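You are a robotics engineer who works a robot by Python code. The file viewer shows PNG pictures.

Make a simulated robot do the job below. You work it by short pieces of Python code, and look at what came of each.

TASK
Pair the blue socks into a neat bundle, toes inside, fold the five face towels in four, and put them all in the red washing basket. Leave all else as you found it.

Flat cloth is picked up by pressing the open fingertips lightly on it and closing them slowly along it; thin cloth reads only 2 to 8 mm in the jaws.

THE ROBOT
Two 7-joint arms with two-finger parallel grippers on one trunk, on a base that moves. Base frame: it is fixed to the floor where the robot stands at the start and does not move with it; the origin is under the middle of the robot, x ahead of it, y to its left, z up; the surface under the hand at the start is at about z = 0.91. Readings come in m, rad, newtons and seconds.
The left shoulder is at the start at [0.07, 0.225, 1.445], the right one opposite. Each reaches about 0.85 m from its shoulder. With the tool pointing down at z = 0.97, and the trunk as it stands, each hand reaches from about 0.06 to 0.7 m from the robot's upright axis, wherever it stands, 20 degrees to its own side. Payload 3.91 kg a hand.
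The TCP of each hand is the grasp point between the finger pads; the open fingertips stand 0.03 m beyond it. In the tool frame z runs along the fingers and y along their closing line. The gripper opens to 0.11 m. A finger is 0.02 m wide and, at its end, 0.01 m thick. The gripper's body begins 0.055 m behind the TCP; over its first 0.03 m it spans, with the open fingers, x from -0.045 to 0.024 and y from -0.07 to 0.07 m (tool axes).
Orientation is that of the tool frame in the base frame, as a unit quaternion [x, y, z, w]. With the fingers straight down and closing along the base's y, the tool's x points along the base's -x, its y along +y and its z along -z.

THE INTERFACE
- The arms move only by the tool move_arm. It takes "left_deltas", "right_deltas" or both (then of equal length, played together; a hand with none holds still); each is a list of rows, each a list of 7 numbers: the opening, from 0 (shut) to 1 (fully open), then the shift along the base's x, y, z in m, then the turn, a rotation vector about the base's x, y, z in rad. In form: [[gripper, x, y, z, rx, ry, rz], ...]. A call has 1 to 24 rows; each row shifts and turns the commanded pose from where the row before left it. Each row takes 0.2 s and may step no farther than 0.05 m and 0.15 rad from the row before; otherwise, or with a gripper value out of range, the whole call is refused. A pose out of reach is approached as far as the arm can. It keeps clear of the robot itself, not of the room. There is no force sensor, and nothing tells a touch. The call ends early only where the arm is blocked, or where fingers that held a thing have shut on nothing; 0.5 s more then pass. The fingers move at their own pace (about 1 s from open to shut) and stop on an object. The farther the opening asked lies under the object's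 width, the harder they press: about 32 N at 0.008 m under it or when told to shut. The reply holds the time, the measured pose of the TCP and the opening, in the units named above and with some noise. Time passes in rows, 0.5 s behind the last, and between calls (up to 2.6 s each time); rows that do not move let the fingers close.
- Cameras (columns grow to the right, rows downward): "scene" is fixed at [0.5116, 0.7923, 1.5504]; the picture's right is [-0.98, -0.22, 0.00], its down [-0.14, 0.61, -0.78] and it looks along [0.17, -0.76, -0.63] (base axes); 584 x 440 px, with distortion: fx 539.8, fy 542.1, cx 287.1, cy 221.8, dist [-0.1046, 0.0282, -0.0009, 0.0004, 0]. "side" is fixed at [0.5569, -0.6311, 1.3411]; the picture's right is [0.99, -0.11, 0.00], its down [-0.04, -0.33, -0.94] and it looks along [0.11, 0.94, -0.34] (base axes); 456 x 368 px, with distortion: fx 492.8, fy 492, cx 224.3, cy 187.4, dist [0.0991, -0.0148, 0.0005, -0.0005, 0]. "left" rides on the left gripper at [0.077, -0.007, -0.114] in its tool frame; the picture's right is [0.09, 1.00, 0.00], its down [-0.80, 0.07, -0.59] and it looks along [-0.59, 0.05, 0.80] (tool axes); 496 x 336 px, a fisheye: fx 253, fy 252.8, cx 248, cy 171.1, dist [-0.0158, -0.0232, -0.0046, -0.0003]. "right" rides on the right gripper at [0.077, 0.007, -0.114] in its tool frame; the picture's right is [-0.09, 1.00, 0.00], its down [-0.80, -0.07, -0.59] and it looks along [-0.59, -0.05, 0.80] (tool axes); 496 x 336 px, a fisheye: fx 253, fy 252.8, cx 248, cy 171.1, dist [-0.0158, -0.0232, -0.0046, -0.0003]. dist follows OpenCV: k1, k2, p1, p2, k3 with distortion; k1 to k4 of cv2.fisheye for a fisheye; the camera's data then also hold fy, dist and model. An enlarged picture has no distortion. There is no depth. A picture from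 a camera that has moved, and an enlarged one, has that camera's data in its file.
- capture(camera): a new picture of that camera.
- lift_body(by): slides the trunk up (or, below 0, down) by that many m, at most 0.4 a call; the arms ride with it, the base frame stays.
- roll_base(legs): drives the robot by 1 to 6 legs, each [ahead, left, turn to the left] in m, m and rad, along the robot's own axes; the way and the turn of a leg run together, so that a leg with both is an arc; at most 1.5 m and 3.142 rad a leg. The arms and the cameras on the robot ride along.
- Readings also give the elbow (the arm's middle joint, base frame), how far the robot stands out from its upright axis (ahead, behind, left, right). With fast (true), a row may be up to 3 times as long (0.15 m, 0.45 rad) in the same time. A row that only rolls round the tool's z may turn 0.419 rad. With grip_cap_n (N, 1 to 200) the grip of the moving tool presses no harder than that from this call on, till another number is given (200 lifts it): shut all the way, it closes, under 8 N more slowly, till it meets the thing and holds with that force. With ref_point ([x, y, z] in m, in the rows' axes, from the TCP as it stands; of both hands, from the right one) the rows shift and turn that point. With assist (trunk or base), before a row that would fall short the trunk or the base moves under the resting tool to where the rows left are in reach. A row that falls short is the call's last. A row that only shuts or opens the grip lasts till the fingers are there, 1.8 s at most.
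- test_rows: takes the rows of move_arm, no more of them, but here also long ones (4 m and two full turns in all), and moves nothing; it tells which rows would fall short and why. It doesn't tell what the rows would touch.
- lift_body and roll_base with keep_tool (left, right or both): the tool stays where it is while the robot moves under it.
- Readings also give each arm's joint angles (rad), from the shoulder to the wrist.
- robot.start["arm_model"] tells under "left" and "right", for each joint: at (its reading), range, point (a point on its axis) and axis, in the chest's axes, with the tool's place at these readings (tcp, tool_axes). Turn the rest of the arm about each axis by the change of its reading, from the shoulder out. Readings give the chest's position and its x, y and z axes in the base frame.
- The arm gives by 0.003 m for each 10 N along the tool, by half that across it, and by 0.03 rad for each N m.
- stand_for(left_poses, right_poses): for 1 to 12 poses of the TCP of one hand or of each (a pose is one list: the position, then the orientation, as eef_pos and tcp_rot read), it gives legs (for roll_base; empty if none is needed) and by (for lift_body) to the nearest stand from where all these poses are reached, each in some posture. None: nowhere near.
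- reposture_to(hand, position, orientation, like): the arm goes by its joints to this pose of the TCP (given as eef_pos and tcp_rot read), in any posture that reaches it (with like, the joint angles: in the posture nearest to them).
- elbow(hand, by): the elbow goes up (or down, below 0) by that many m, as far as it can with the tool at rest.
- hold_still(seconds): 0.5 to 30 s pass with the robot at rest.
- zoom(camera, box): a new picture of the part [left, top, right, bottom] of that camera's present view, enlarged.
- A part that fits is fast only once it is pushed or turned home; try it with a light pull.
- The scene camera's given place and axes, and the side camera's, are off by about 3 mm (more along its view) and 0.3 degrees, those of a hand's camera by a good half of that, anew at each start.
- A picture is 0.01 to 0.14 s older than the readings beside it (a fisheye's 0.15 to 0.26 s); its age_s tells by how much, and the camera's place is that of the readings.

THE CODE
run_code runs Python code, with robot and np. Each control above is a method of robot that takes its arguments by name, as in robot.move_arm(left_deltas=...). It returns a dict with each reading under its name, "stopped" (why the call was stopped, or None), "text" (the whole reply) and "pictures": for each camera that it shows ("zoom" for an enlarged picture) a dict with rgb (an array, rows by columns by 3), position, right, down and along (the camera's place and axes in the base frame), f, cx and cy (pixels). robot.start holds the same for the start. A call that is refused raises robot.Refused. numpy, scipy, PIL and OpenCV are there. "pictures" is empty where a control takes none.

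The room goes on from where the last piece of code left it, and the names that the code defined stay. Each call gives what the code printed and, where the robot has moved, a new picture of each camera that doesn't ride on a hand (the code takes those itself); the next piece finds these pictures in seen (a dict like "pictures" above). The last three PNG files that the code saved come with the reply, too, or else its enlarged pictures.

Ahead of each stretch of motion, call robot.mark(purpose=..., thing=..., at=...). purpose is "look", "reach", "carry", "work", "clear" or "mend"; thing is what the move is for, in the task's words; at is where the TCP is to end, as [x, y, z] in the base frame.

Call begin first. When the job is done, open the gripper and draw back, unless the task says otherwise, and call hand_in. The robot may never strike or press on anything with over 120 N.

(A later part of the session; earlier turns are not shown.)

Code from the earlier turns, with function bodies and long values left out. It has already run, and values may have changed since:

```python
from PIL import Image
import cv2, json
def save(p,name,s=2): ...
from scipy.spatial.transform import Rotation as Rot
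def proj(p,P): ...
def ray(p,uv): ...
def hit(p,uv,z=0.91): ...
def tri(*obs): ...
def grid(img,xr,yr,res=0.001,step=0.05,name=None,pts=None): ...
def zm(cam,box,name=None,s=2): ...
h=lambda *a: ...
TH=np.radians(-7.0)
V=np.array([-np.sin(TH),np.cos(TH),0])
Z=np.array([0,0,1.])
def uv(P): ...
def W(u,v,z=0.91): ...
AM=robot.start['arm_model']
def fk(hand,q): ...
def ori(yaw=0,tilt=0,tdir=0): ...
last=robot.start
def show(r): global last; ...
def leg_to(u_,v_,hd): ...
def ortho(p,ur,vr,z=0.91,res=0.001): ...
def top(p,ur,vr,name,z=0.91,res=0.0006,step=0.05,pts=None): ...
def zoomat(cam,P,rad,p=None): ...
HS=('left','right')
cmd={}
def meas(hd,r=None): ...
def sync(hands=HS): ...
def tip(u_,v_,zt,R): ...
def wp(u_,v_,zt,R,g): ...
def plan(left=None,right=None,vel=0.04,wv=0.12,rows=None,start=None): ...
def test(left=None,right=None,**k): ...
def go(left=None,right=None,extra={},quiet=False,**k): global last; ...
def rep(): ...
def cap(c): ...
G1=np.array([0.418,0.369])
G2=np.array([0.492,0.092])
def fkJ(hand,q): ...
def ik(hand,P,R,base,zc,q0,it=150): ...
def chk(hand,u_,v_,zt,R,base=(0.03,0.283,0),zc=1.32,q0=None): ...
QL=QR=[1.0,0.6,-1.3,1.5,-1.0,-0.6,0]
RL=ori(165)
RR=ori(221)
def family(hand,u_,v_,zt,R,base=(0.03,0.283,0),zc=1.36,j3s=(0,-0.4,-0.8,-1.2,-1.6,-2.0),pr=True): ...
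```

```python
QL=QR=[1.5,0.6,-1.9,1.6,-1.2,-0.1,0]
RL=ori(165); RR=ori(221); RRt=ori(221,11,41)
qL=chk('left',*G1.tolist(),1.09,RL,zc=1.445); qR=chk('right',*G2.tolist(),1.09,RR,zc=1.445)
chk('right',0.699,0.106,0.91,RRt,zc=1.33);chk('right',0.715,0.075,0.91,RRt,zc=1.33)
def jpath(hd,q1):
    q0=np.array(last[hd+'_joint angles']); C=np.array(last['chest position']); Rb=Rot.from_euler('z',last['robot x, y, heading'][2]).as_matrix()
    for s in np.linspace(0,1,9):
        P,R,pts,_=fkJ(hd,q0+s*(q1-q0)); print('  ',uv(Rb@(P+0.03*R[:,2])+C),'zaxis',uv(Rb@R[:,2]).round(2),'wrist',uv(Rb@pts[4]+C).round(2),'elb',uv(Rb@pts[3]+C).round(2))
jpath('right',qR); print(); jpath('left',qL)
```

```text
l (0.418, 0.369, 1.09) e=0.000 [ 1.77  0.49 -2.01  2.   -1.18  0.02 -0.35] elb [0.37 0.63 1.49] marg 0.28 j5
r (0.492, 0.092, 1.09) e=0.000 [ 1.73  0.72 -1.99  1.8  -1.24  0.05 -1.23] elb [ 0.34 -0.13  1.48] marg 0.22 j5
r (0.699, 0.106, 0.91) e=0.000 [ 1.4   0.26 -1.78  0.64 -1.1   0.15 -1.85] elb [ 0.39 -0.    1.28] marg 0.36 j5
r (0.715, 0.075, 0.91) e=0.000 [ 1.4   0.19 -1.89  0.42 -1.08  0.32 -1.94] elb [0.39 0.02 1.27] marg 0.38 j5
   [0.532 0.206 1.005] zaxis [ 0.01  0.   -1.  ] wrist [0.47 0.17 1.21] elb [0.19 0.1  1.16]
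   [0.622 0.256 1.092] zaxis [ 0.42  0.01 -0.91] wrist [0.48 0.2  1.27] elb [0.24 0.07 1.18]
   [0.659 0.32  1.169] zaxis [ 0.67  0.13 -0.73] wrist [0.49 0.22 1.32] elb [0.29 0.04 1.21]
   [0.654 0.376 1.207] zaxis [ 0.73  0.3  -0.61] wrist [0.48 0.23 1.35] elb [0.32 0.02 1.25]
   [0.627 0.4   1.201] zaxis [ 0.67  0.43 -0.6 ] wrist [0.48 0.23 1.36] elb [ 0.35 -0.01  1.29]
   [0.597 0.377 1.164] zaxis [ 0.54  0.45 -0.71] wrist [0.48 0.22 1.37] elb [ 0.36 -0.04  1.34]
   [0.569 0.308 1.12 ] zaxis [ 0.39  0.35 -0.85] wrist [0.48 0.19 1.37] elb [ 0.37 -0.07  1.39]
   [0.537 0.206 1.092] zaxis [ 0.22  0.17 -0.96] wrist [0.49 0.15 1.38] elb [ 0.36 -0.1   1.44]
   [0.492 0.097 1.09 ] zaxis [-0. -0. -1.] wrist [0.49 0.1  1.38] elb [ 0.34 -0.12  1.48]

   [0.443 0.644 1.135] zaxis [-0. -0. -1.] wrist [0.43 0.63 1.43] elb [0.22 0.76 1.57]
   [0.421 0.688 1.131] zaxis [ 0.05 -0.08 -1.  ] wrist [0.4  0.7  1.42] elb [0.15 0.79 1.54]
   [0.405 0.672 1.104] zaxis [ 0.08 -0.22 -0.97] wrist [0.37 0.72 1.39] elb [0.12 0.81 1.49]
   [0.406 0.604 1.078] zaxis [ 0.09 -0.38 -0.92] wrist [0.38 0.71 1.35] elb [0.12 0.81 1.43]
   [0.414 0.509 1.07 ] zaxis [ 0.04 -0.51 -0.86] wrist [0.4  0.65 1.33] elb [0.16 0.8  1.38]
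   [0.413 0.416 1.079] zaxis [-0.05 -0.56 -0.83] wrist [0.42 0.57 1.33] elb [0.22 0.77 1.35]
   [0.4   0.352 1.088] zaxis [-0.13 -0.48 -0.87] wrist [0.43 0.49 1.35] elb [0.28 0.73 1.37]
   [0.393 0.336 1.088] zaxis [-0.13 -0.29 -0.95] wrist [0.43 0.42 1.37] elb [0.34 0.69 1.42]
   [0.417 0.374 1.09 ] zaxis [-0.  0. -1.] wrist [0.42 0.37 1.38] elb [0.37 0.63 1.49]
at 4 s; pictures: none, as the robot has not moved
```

```python
def repost(hd,u_,v_,zt,R,q):
    global last
    r=robot.reposture_to(hand=hd,position=tip(u_,v_,zt,R).tolist(),orientation=Rot.from_matrix(R).as_quat().tolist(),like=[float(x) for x in q]); last=r
    cmd[hd]=(tip(u_,v_,zt,R),R,cmd[hd][2]); print(r['stopped'],r['text'].split('chest axes')[-1].split('\n',1)[1:]); return r
robot.mark(purpose='reach',thing='blue sock, toe',at=W(*G2,0.94).tolist())
repost('right',*G2,1.09,RR,qR)
robot.mark(purpose='reach',thing='blue sock, cuff',at=W(*G1,0.94).tolist())
repost('left',*G1,1.09,RL,qL)
rep()
last=robot.lift_body(by=-0.115)
for hd in HS: cmd[hd]=(cmd[hd][0]-0.115*Z,cmd[hd][1],cmd[hd][2])
rep()
pl=cap('left');pr=cap('right'); save(pl,'l.png'); save(pr,'r.png')
```

```text
None []
None []
t=14.3 zc=1.445
 l tip=[0.4179, 0.3689, 1.0901] err_mm=[0.1, -0.1, 0.1] dR=0.004 w=0.1101 q=[1.74, 0.49, -1.97, 2.0, -1.22, 0.01, -0.35] elb=[0.37, 0.63, 1.48]
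 r tip=[0.4917, 0.0909, 1.0896] err_mm=[-0.2, -1.1, -0.4] dR=0.002 w=0.1101 q=[1.75, 0.74, -2.0, 1.83, -1.24, 0.05, -1.22] elb=[0.33, -0.13, 1.48]
t=16.3 zc=1.330
 l tip=[0.4171, 0.3694, 0.9758] err_mm=[-0.8, 0.3, 0.8] dR=0.006 w=0.1101 q=[1.74, 0.49, -1.97, 2.0, -1.22, 0.01, -0.35] elb=[0.37, 0.63, 1.37]
 r tip=[0.4912, 0.0907, 0.9752] err_mm=[-0.7, -1.2, 0.2] dR=0.002 w=0.1101 q=[1.75, 0.74, -2.0, 1.83, -1.24, 0.05, -1.22] elb=[0.33, -0.13, 1.36]
at 16 s; pictures: scene, side, l.png, r.png
```

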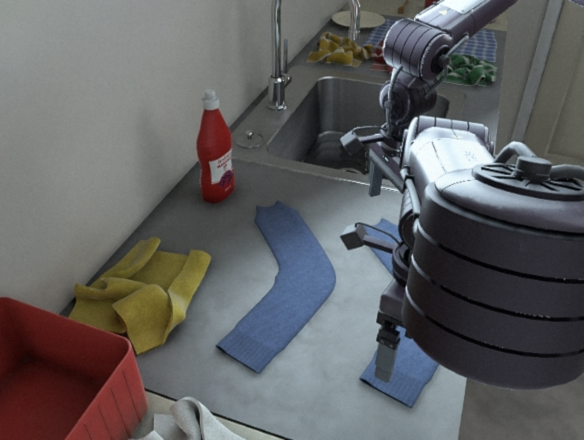

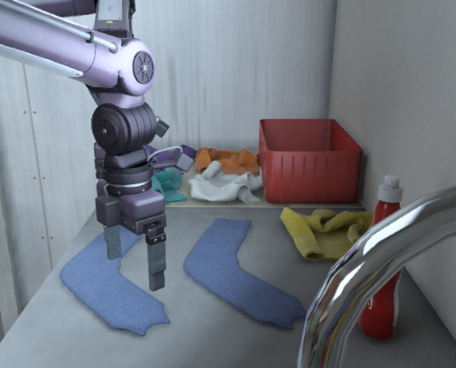

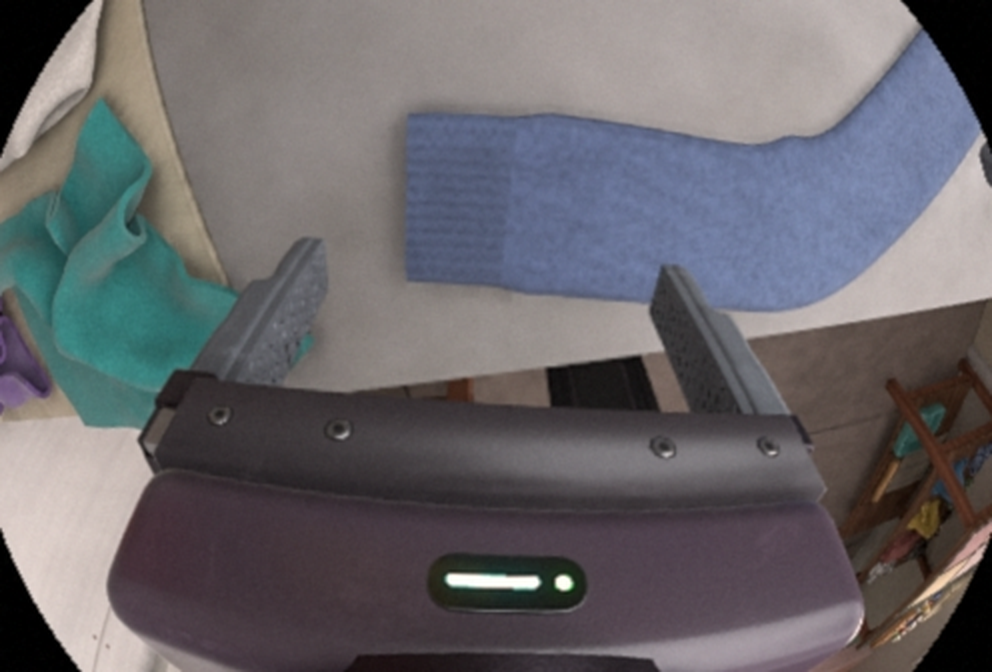

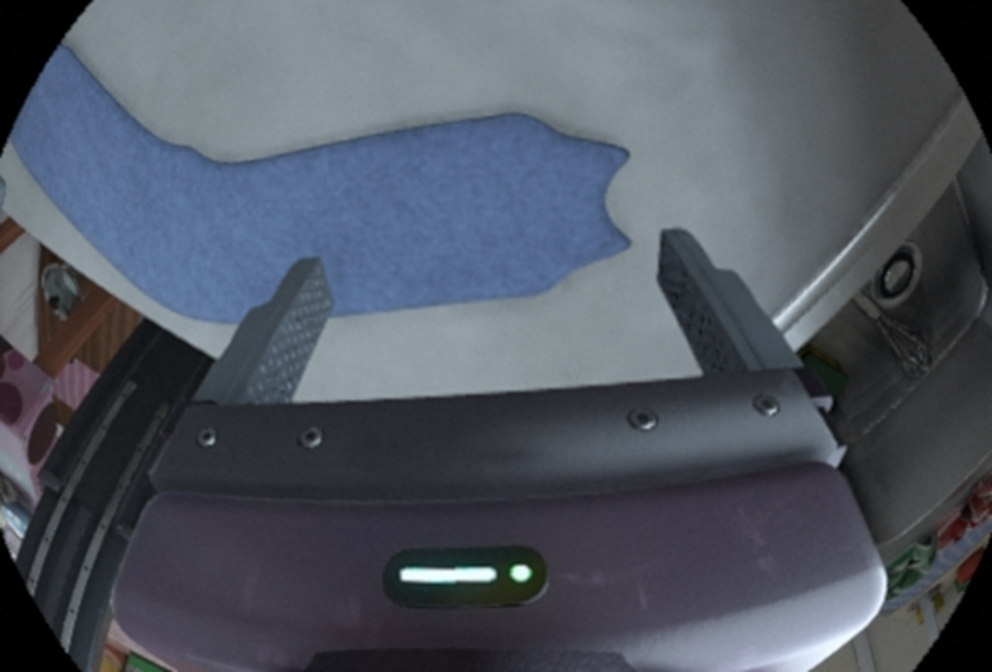

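```python
top(pl,(0.3,0.56),(0.2,0.5),'a.png',z=0.913,res=0.0005,pts=[G1])
top(pr,(0.3,0.58),(0.0,0.3),'b.png',z=0.913,res=0.0005,pts=[G2])
robot.mark(purpose='reach',thing='blue sock',at=W(*G1,0.941).tolist())
go(left=[wp(*G1,0.925,RL,0.045),wp(*G1,0.911,RL,0.045)],right=[wp(*G2,0.925,RR,0.045),wp(*G2,0.911,RR,0.045)],rows=[3,2])
pl=cap('left');pr=cap('right')
def pair(name='p.png',s=1.5):
    a=cap('left');b=cap('right'); im=Image.fromarray(np.concatenate([a['rgb'],b['rgb']],1)); im=im.resize((int(im.width*s),int(im.height*s)),Image.LANCZOS); im.save(name); return a,b
pl,pr=pair('c.png')
```

```text
t=17.9 zc=1.330
 l tip=[0.4171, 0.3691, 0.9129] err_mm=[-0.9, 0.1, 1.9] dR=0.004 w=0.0453 q=[1.61, 0.45, -2.05, 1.9, -1.13, -0.11, -0.41] elb=[0.37, 0.62, 1.33]
 r tip=[0.4916, 0.0911, 0.9124] err_mm=[-0.5, -0.9, 1.4] dR=0.004 w=0.0450 q=[1.62, 0.7, -2.05, 1.74, -1.12, -0.04, -1.26] elb=[0.34, -0.12, 1.33]
at 18 s; pictures: scene, side, a.png, b.png, c.png
```

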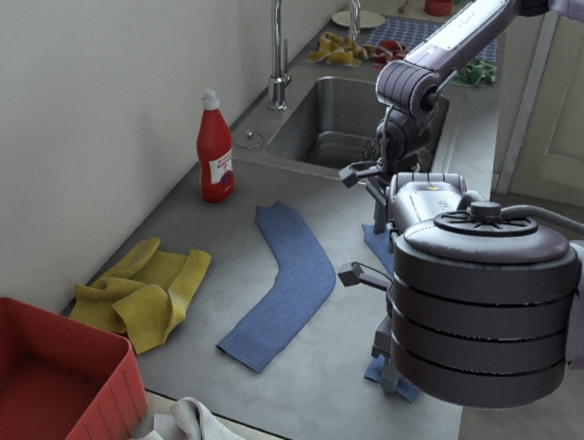

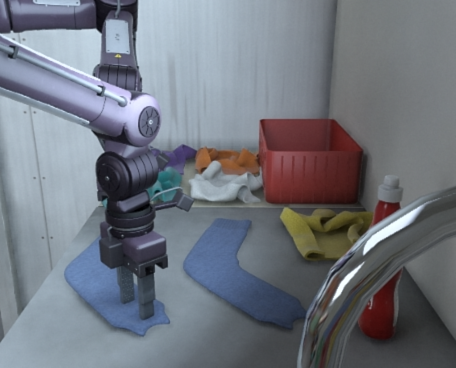

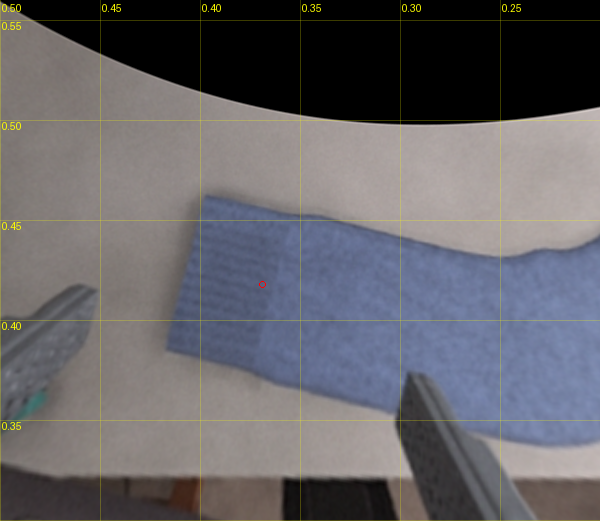

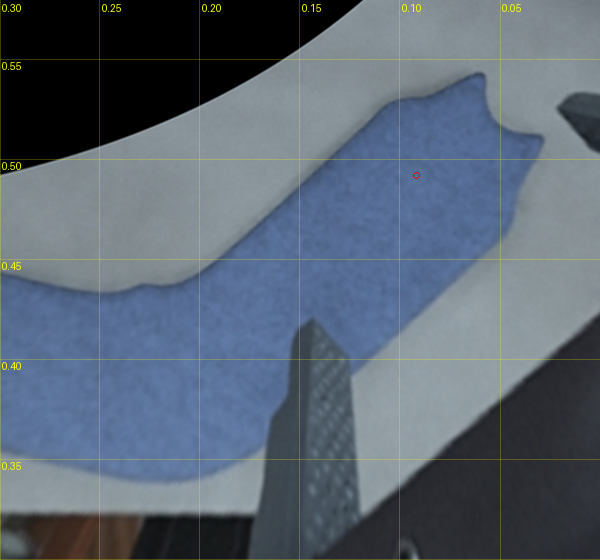

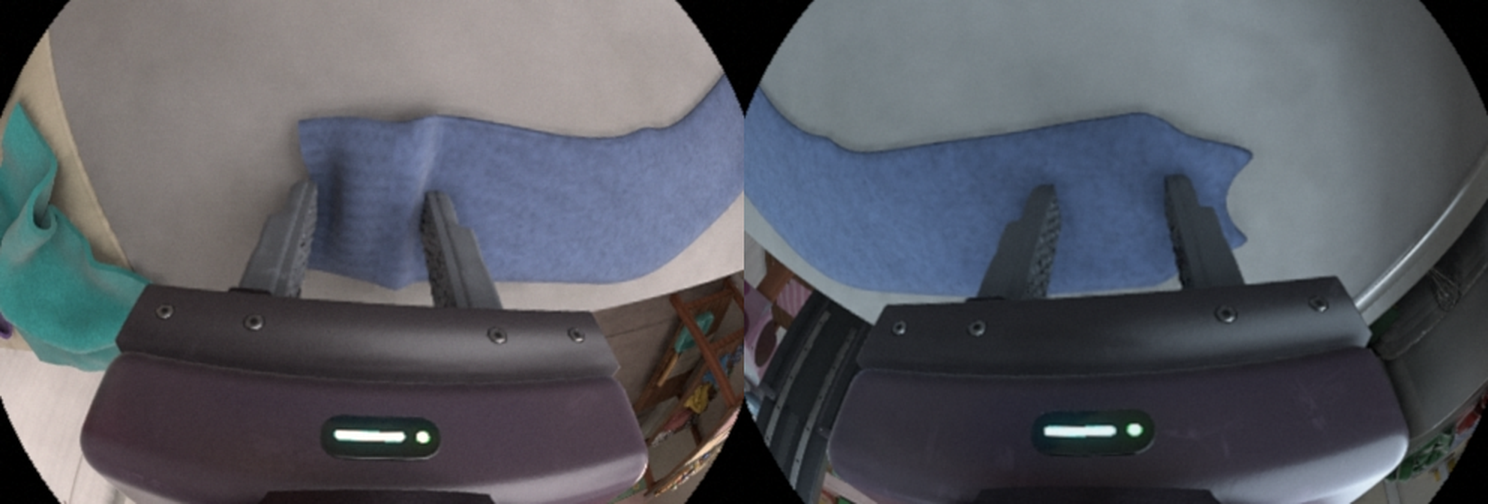

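```python
dL=np.array([-0.26,-0.965]); dR=np.array([-0.655,0.755])
G1c=G1+0.015*dL; G2c=G2+0.015*dR
go(left=[wp(*G1c,0.9105,RL,0.0),wp(*G1c,0.9105,RL,0.0)],right=[wp(*G2c,0.9105,RR,0.0),wp(*G2c,0.9105,RR,0.0)],rows=[7,1])
pl,pr=pair('c.png')
```

```text
t=24.5 zc=1.330
 l tip=[0.4143, 0.3552, 0.9127] err_mm=[0.1, 0.6, 2.2] dR=0.007 w=0.0072 q=[1.6, 0.41, -2.03, 1.89, -1.13, -0.12, -0.38] elb=[0.38, 0.61, 1.33]
 r tip=[0.4823, 0.1022, 0.9125] err_mm=[0.1, -1.3, 2.0] dR=0.005 w=0.0033 q=[1.61, 0.69, -2.04, 1.76, -1.12, -0.05, -1.23] elb=[0.34, -0.12, 1.33]
at 25 s; pictures: scene, side, c.png
```

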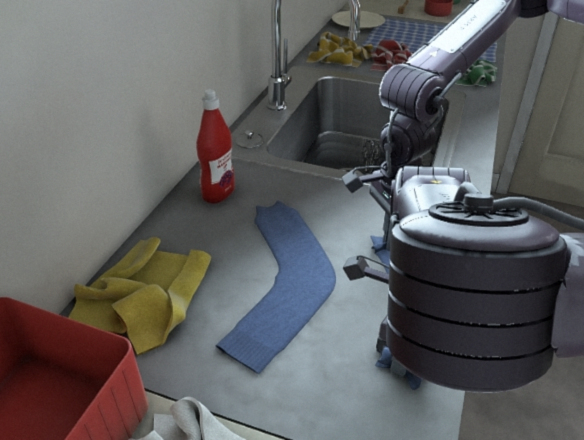

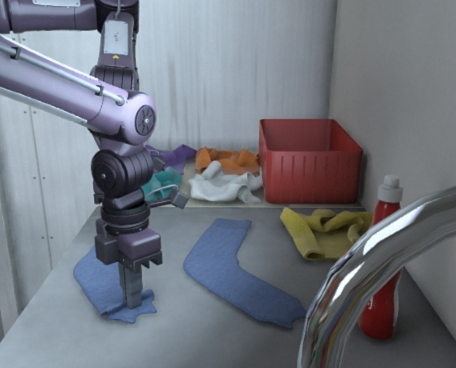

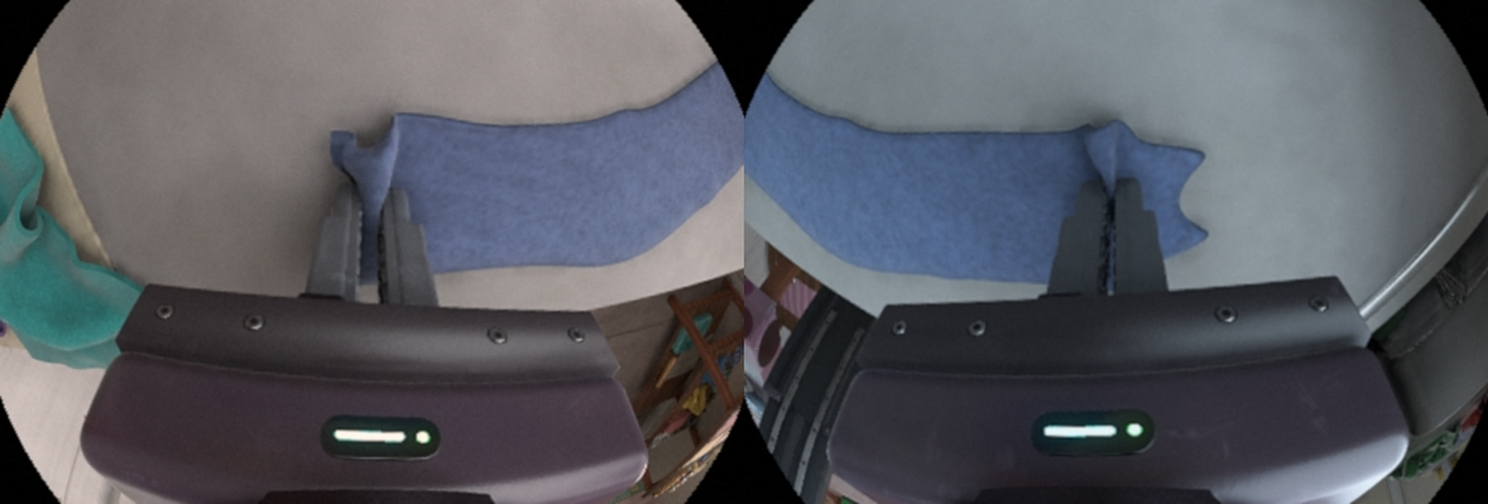

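```python
offL=np.array([0.214,0.016]); offR=np.array([0.207,0.014])
robot.mark(purpose='carry',thing='blue sock',at=W(*(G1c+offL),0.95).tolist())
RRm=ori(221,6,41)
go(left=[wp(*(G1c+[0.01,0]),0.98,RL,0),wp(*(G1c+[0.11,0.014]),1.03,RL,0)],right=[wp(*(G2c+[0.01,0]),0.98,RR,0),wp(*(G2c+[0.105,0.016]),1.03,RRm,0)],vel=0.025)
pl,pr=pair('c.png')
p=zm('side',[40,150,300,350],'a.png')
```

```text
t=27.2 zc=1.329
 l tip=[0.526, 0.3695, 1.029] err_mm=[1.9, 1.0, -1.0] dR=0.003 w=0.0042 q=[1.88, 0.38, -2.0, 1.64, -1.24, 0.26, -0.6] elb=[0.37, 0.6, 1.41]
 r tip=[0.5885, 0.1186, 1.0296] err_mm=[1.4, -0.7, -0.4] dR=0.006 w=0.0033 q=[1.8, 0.6, -1.93, 1.52, -1.25, 0.17, -1.35] elb=[0.35, -0.09, 1.38]
at 28 s; pictures: scene, side, c.png, a.png
```

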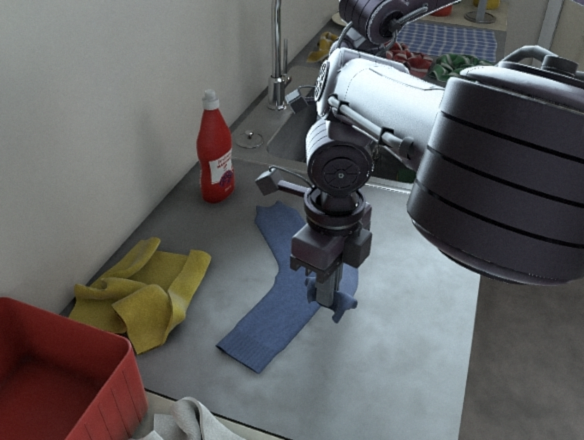

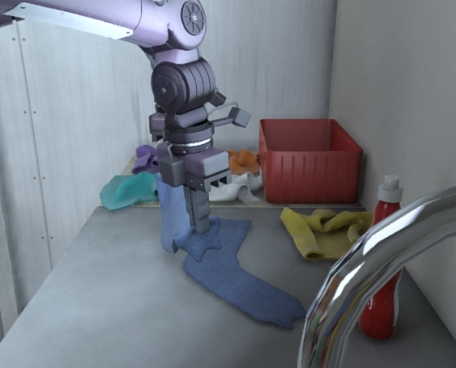

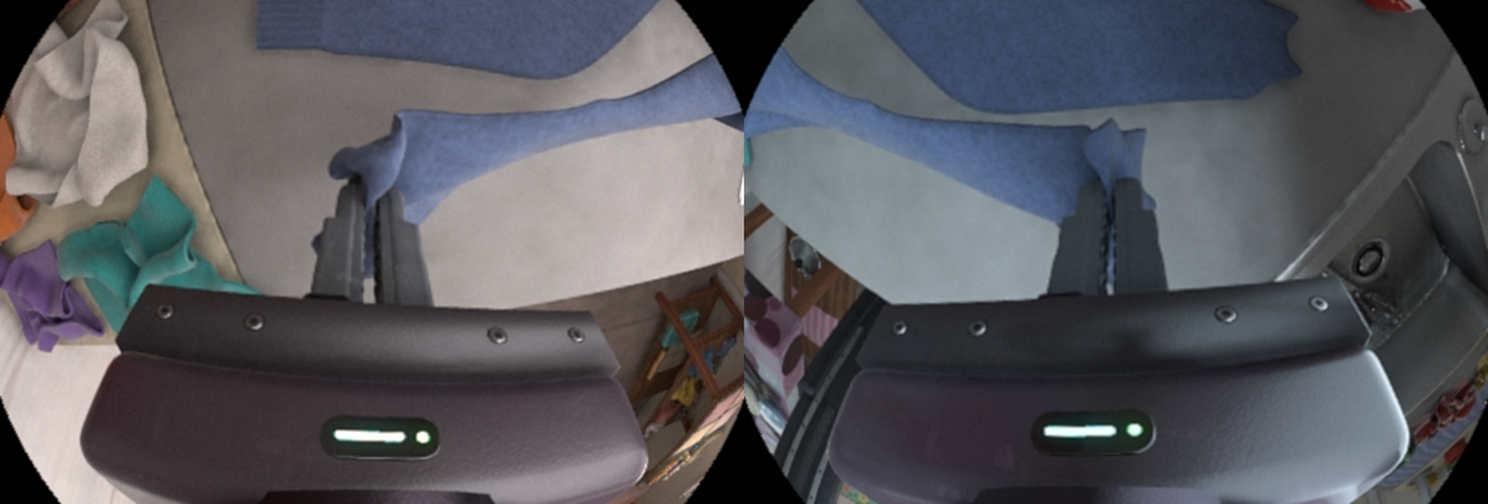

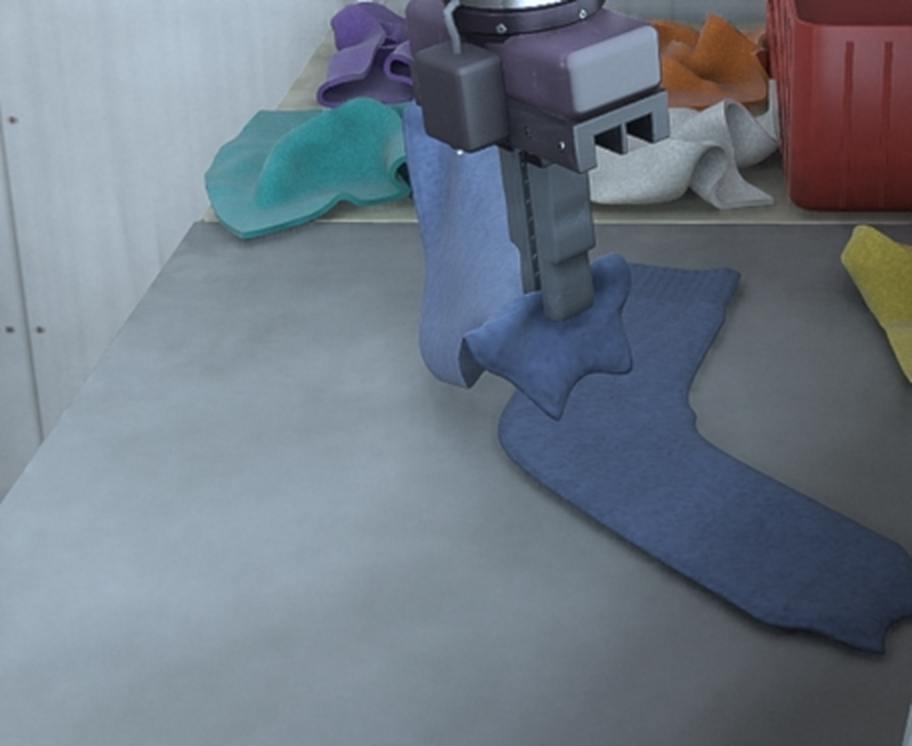

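```python
d=ray(p,h(465,385))[0]; t=(0.24-p['position']@V)/(d@V); print(uv(p['position']+t*d))
FL=G1c+offL; FR=G2c+offR
go(left=[wp(*(FL+[-0.083,0]),1.008,RL,0),wp(*(FL+[-0.035,0]),0.972,RL,0),wp(*(FL+[0.0,0]),0.921,RL,0)],
   right=[wp(*(FR+[-0.083,0]),1.008,ori(221,7,41),0),wp(*(FR+[-0.035,0]),0.972,ori(221,9,41),0),wp(*(FR+[0,0]),0.922,RRt,0)],vel=0.015)
pl,pr=pair('c.png')
p=zm('side',[150,180,330,340],'a.png')
```

```text
[0.532 0.24  0.93 ]
t=31.0 zc=1.330
 l tip=[0.6287, 0.3707, 0.9204] err_mm=[0.5, 0.2, -0.6] dR=0.004 w=0.0042 q=[1.61, 0.09, -2.17, 0.95, -1.08, 0.36, -0.9] elb=[0.4, 0.52, 1.33]
 r tip=[0.6894, 0.1167, 0.9216] err_mm=[0.2, -0.5, -0.3] dR=0.005 w=0.0033 q=[1.55, 0.34, -2.04, 0.92, -0.97, 0.26, -1.59] elb=[0.39, -0.02, 1.31]
at 31 s; pictures: scene, side, c.png, a.png
```

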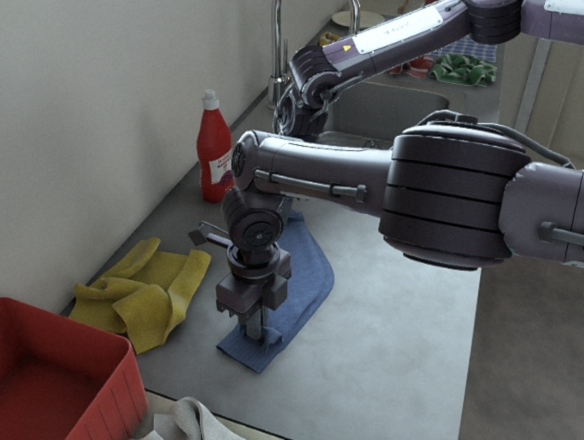

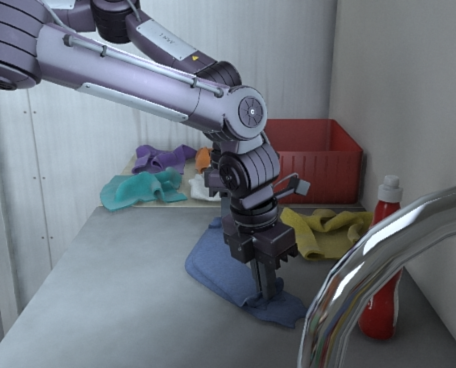

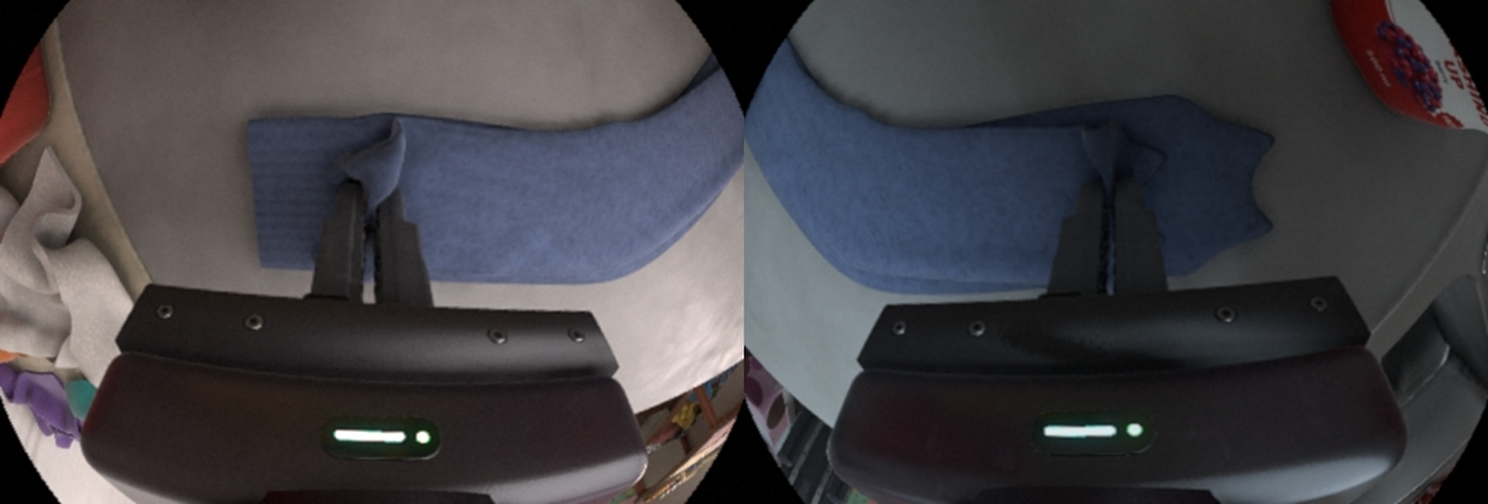

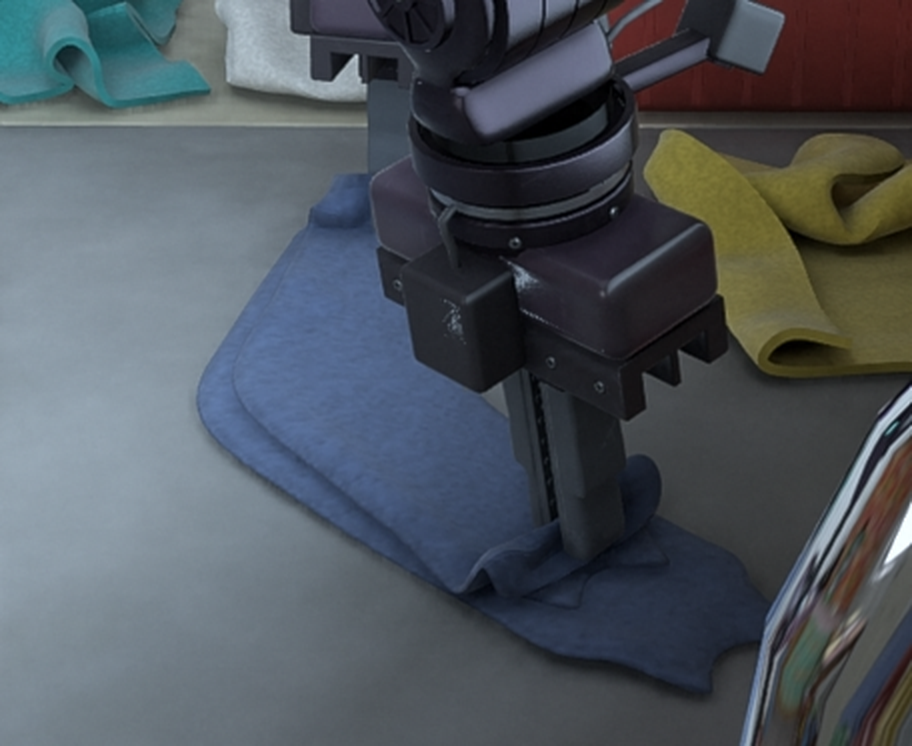

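```python
robot.mark(purpose='work',thing='blue sock, smooth the ends',at=W(*(FR-0.024*dR),0.947).tolist())
a=FL+[-0.003,0]; b=FR+[-0.002,0]
go(left=[wp(*a,0.9175,RL,0.006),wp(*(a-0.022*dL),0.917,RL,0.052),wp(*(a-0.024*dL),0.917,RL,0.055)],
   right=[wp(*b,0.919,RRt,0.005),wp(*(b-0.022*dR),0.9185,RRt,0.052),wp(*(b-0.024*dR),0.9185,RRt,0.055)],rows=[1,5,1])
pl,pr=pair('c.png')
p=zm('side',[150,180,330,340],'a.png')
```

```text
t=34.1 zc=1.330
 l tip=[0.6312, 0.3936, 0.9168] err_mm=[-0.0, -0.0, -0.2] dR=0.004 w=0.0552 q=[1.61, 0.13, -2.18, 0.96, -1.07, 0.36, -0.93] elb=[0.4, 0.53, 1.33]
 r tip=[0.7027, 0.0985, 0.9189] err_mm=[-0.1, -0.8, 0.5] dR=0.005 w=0.0555 q=[1.53, 0.31, -2.07, 0.8, -0.96, 0.34, -1.65] elb=[0.39, -0.01, 1.31]
at 34 s; pictures: scene, side, c.png, a.png
```

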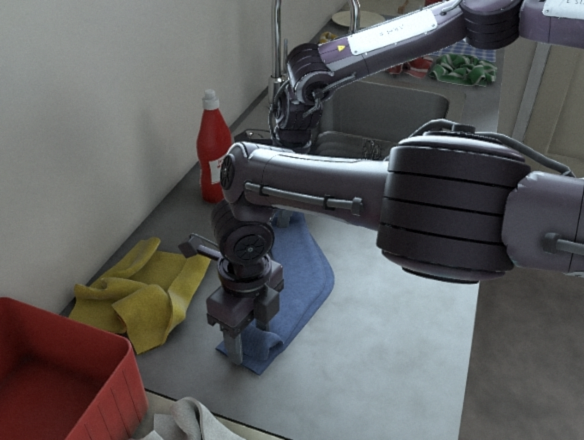

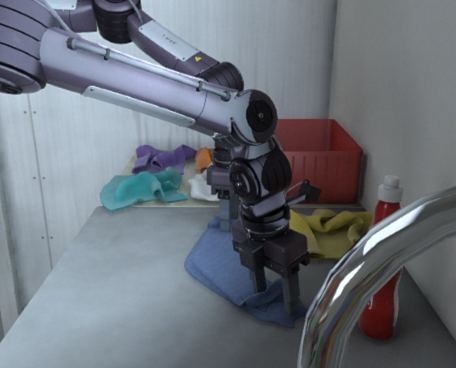

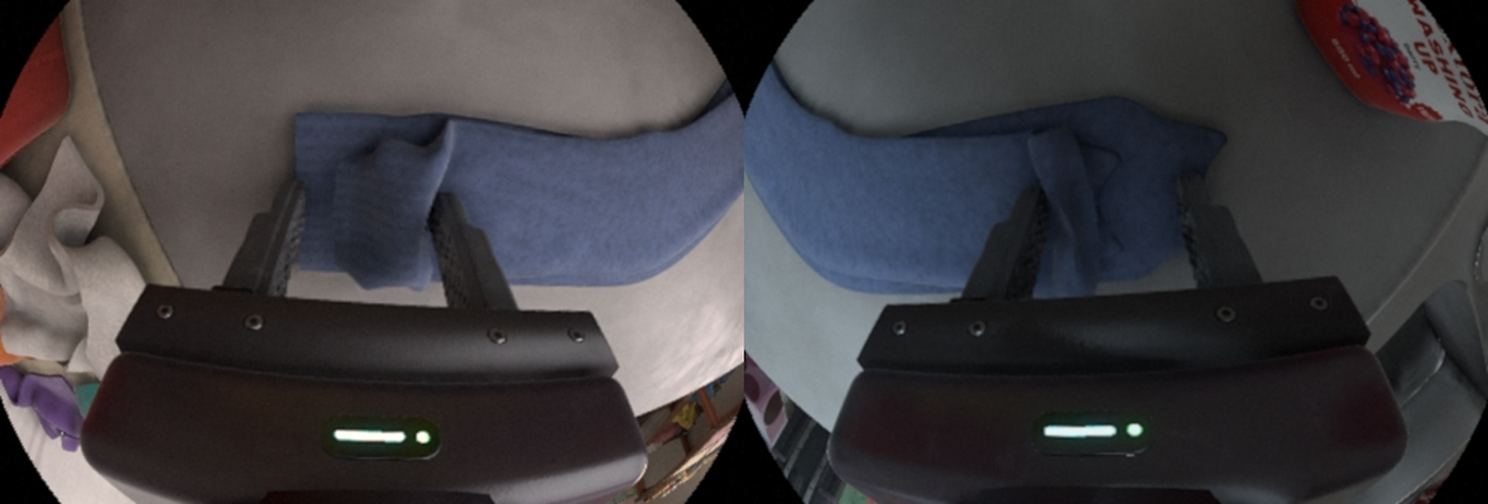

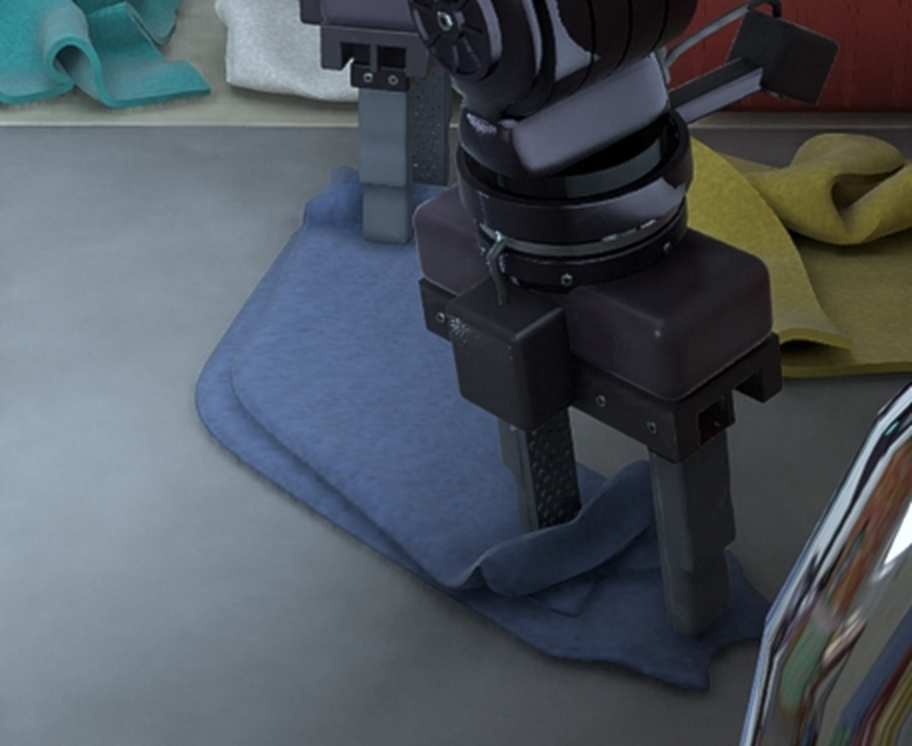

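```python
p=zm('scene',[205,300,305,385],'a.png')
p=zm('left',[170,50,330,210],'b.png',1)
p=zm('right',[170,50,330,210],'c.png',1)
```

```text
at 34 s; pictures: a.png, b.png, c.png
```

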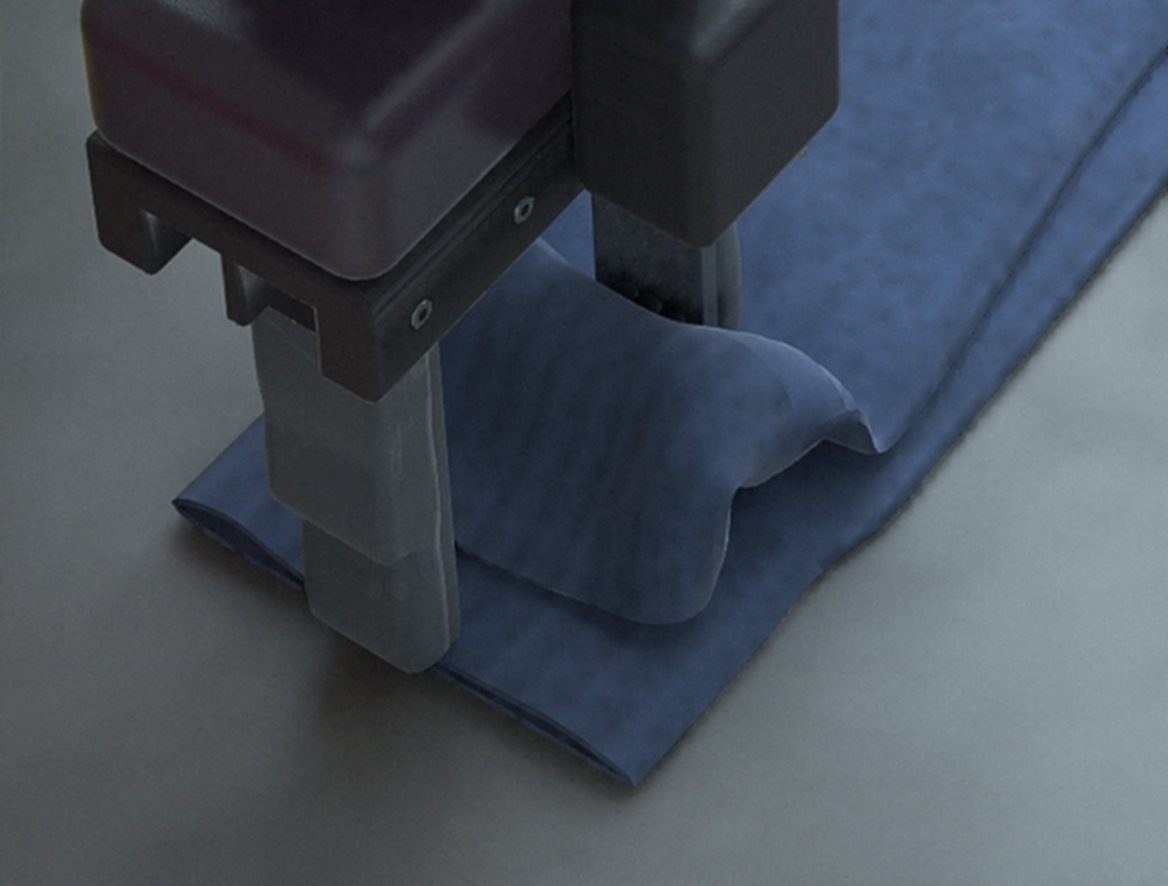

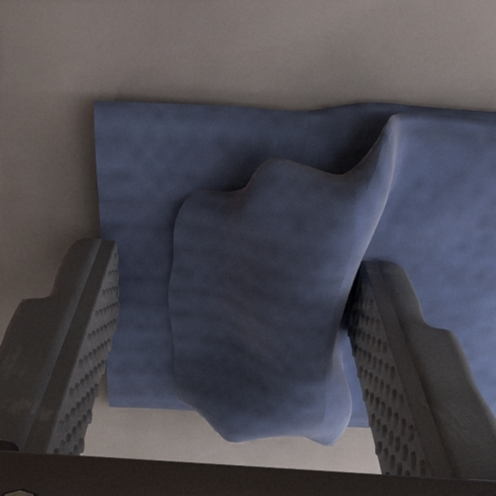

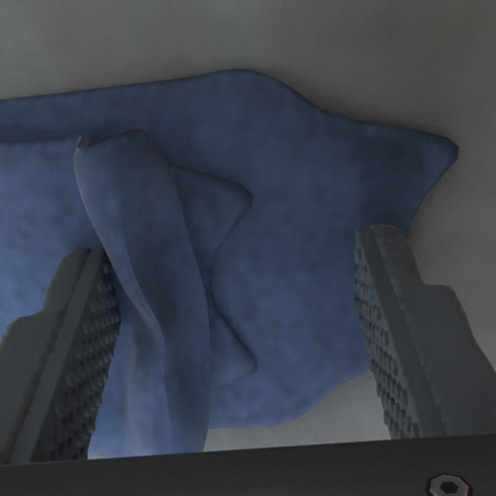

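```python
def ori2(yaw,a=0,b=0):
    "lean fingers by a toward tool +x (camera side), by b toward tool +y"
    return ori(yaw)@Rot.from_euler('y',a,degrees=True).as_matrix()@Rot.from_euler('x',-b,degrees=True).as_matrix()
print(uv(ori2(221,11,0)[:,2]),uv(RRt[:,2]),uv(ori2(221,0,-10)[:,2]))
def cur(hd):
    P,R,g=cmd[hd]; return uv(P+0.03*R[:,2])
R1=ori2(221,11,-3)
a=cur('left')[:2]; b=cur('right')[:2]
robot.mark(purpose='work',thing='blue socks, smooth the cuff and take both toes',at=W(*(b+0.022*dR),0.943).tolist())
go(left=[wp(*(a-0.008*dL),0.9185,RL,0.055),wp(*(a-0.040*dL),0.918,RL,0.055),wp(*(a-0.042*dL),0.918,RL,0.055)],
   right=[wp(*(b+0.004*dR),0.9133,R1,0.055),wp(*(b+0.024*dR),0.9133,R1,0.0),wp(*(b+0.024*dR),0.9133,R1,0.0)],rows=[2,7,1])
pl,pr=pair('c.png')
p=zm('side',[200,220,330,340],'a.png')
p=zm('scene',[205,300,305,385],'b.png',1)
```

```text
[ 0.144  0.125 -0.982] [ 0.144  0.125 -0.982] [-0.114  0.131 -0.985]
t=36.6 zc=1.330
 l tip=[0.6423, 0.4346, 0.9179] err_mm=[0.1, 0.5, -0.1] dR=0.004 w=0.0552 q=[1.61, 0.19, -2.21, 0.94, -1.06, 0.39, -1.0] elb=[0.39, 0.55, 1.33]
 r tip=[0.6864, 0.1178, 0.9153] err_mm=[-0.9, 0.5, 2.0] dR=0.005 w=0.0066 q=[1.52, 0.33, -2.03, 0.87, -0.96, 0.33, -1.62] elb=[0.39, -0.02, 1.31]
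at 37 s; pictures: scene, side, c.png, a.png, b.png
```

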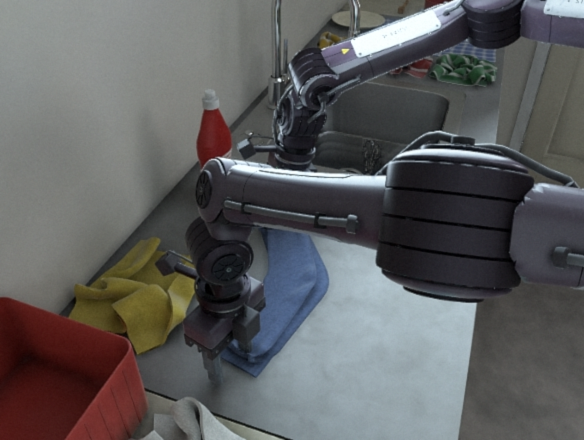

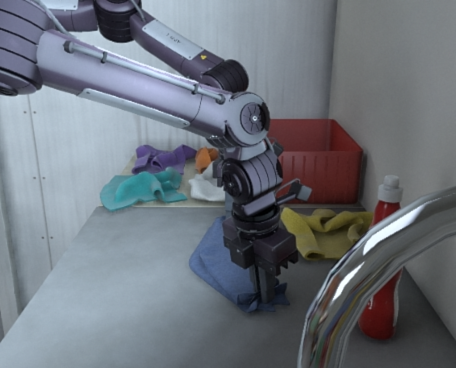

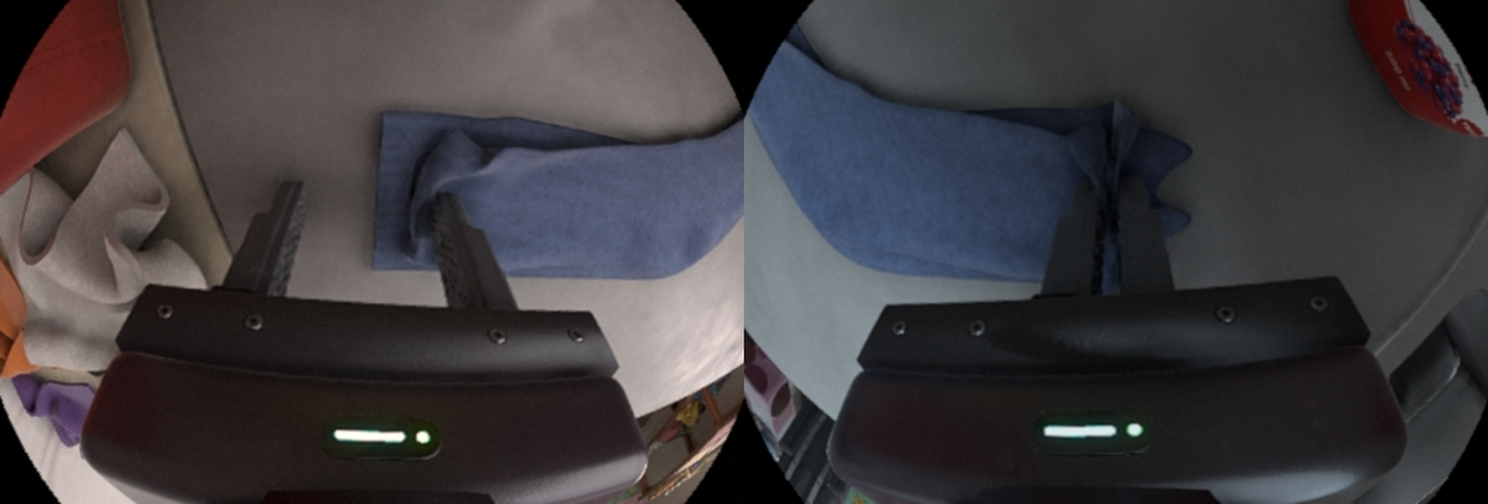

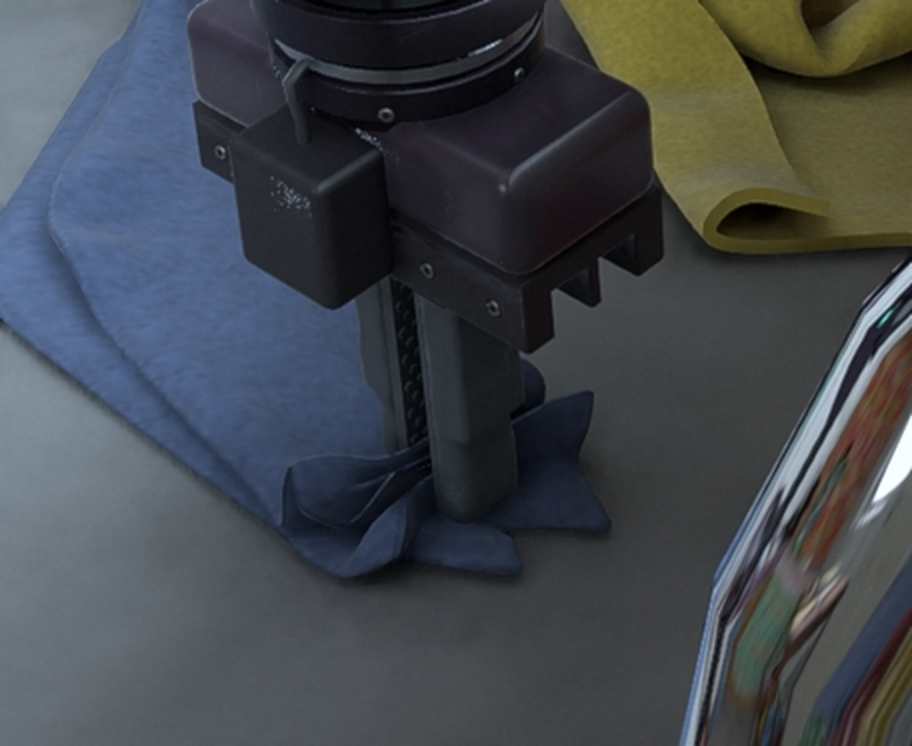

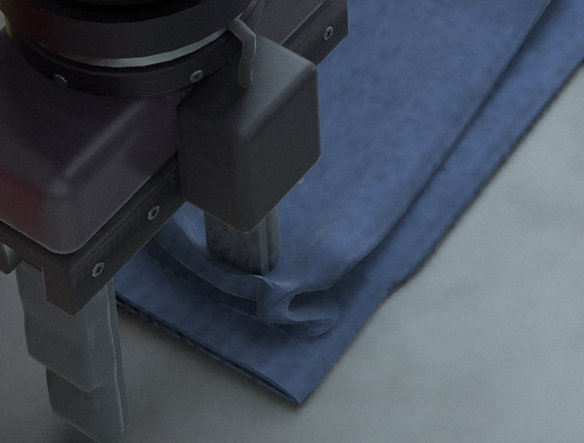

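```python
top(pl,(0.5,0.8),(0.1,0.5),'a.png',z=0.915,res=0.0005)
top(pr,(0.5,0.8),(0.02,0.42),'b.png',z=0.915,res=0.0005)
ps=zm('side',[170,200,320,340]); top(ps,(0.5,0.8),(0.02,0.48),'c.png',z=0.915,res=0.0005)
```

```text
at 37 s; pictures: a.png, b.png, c.png
```

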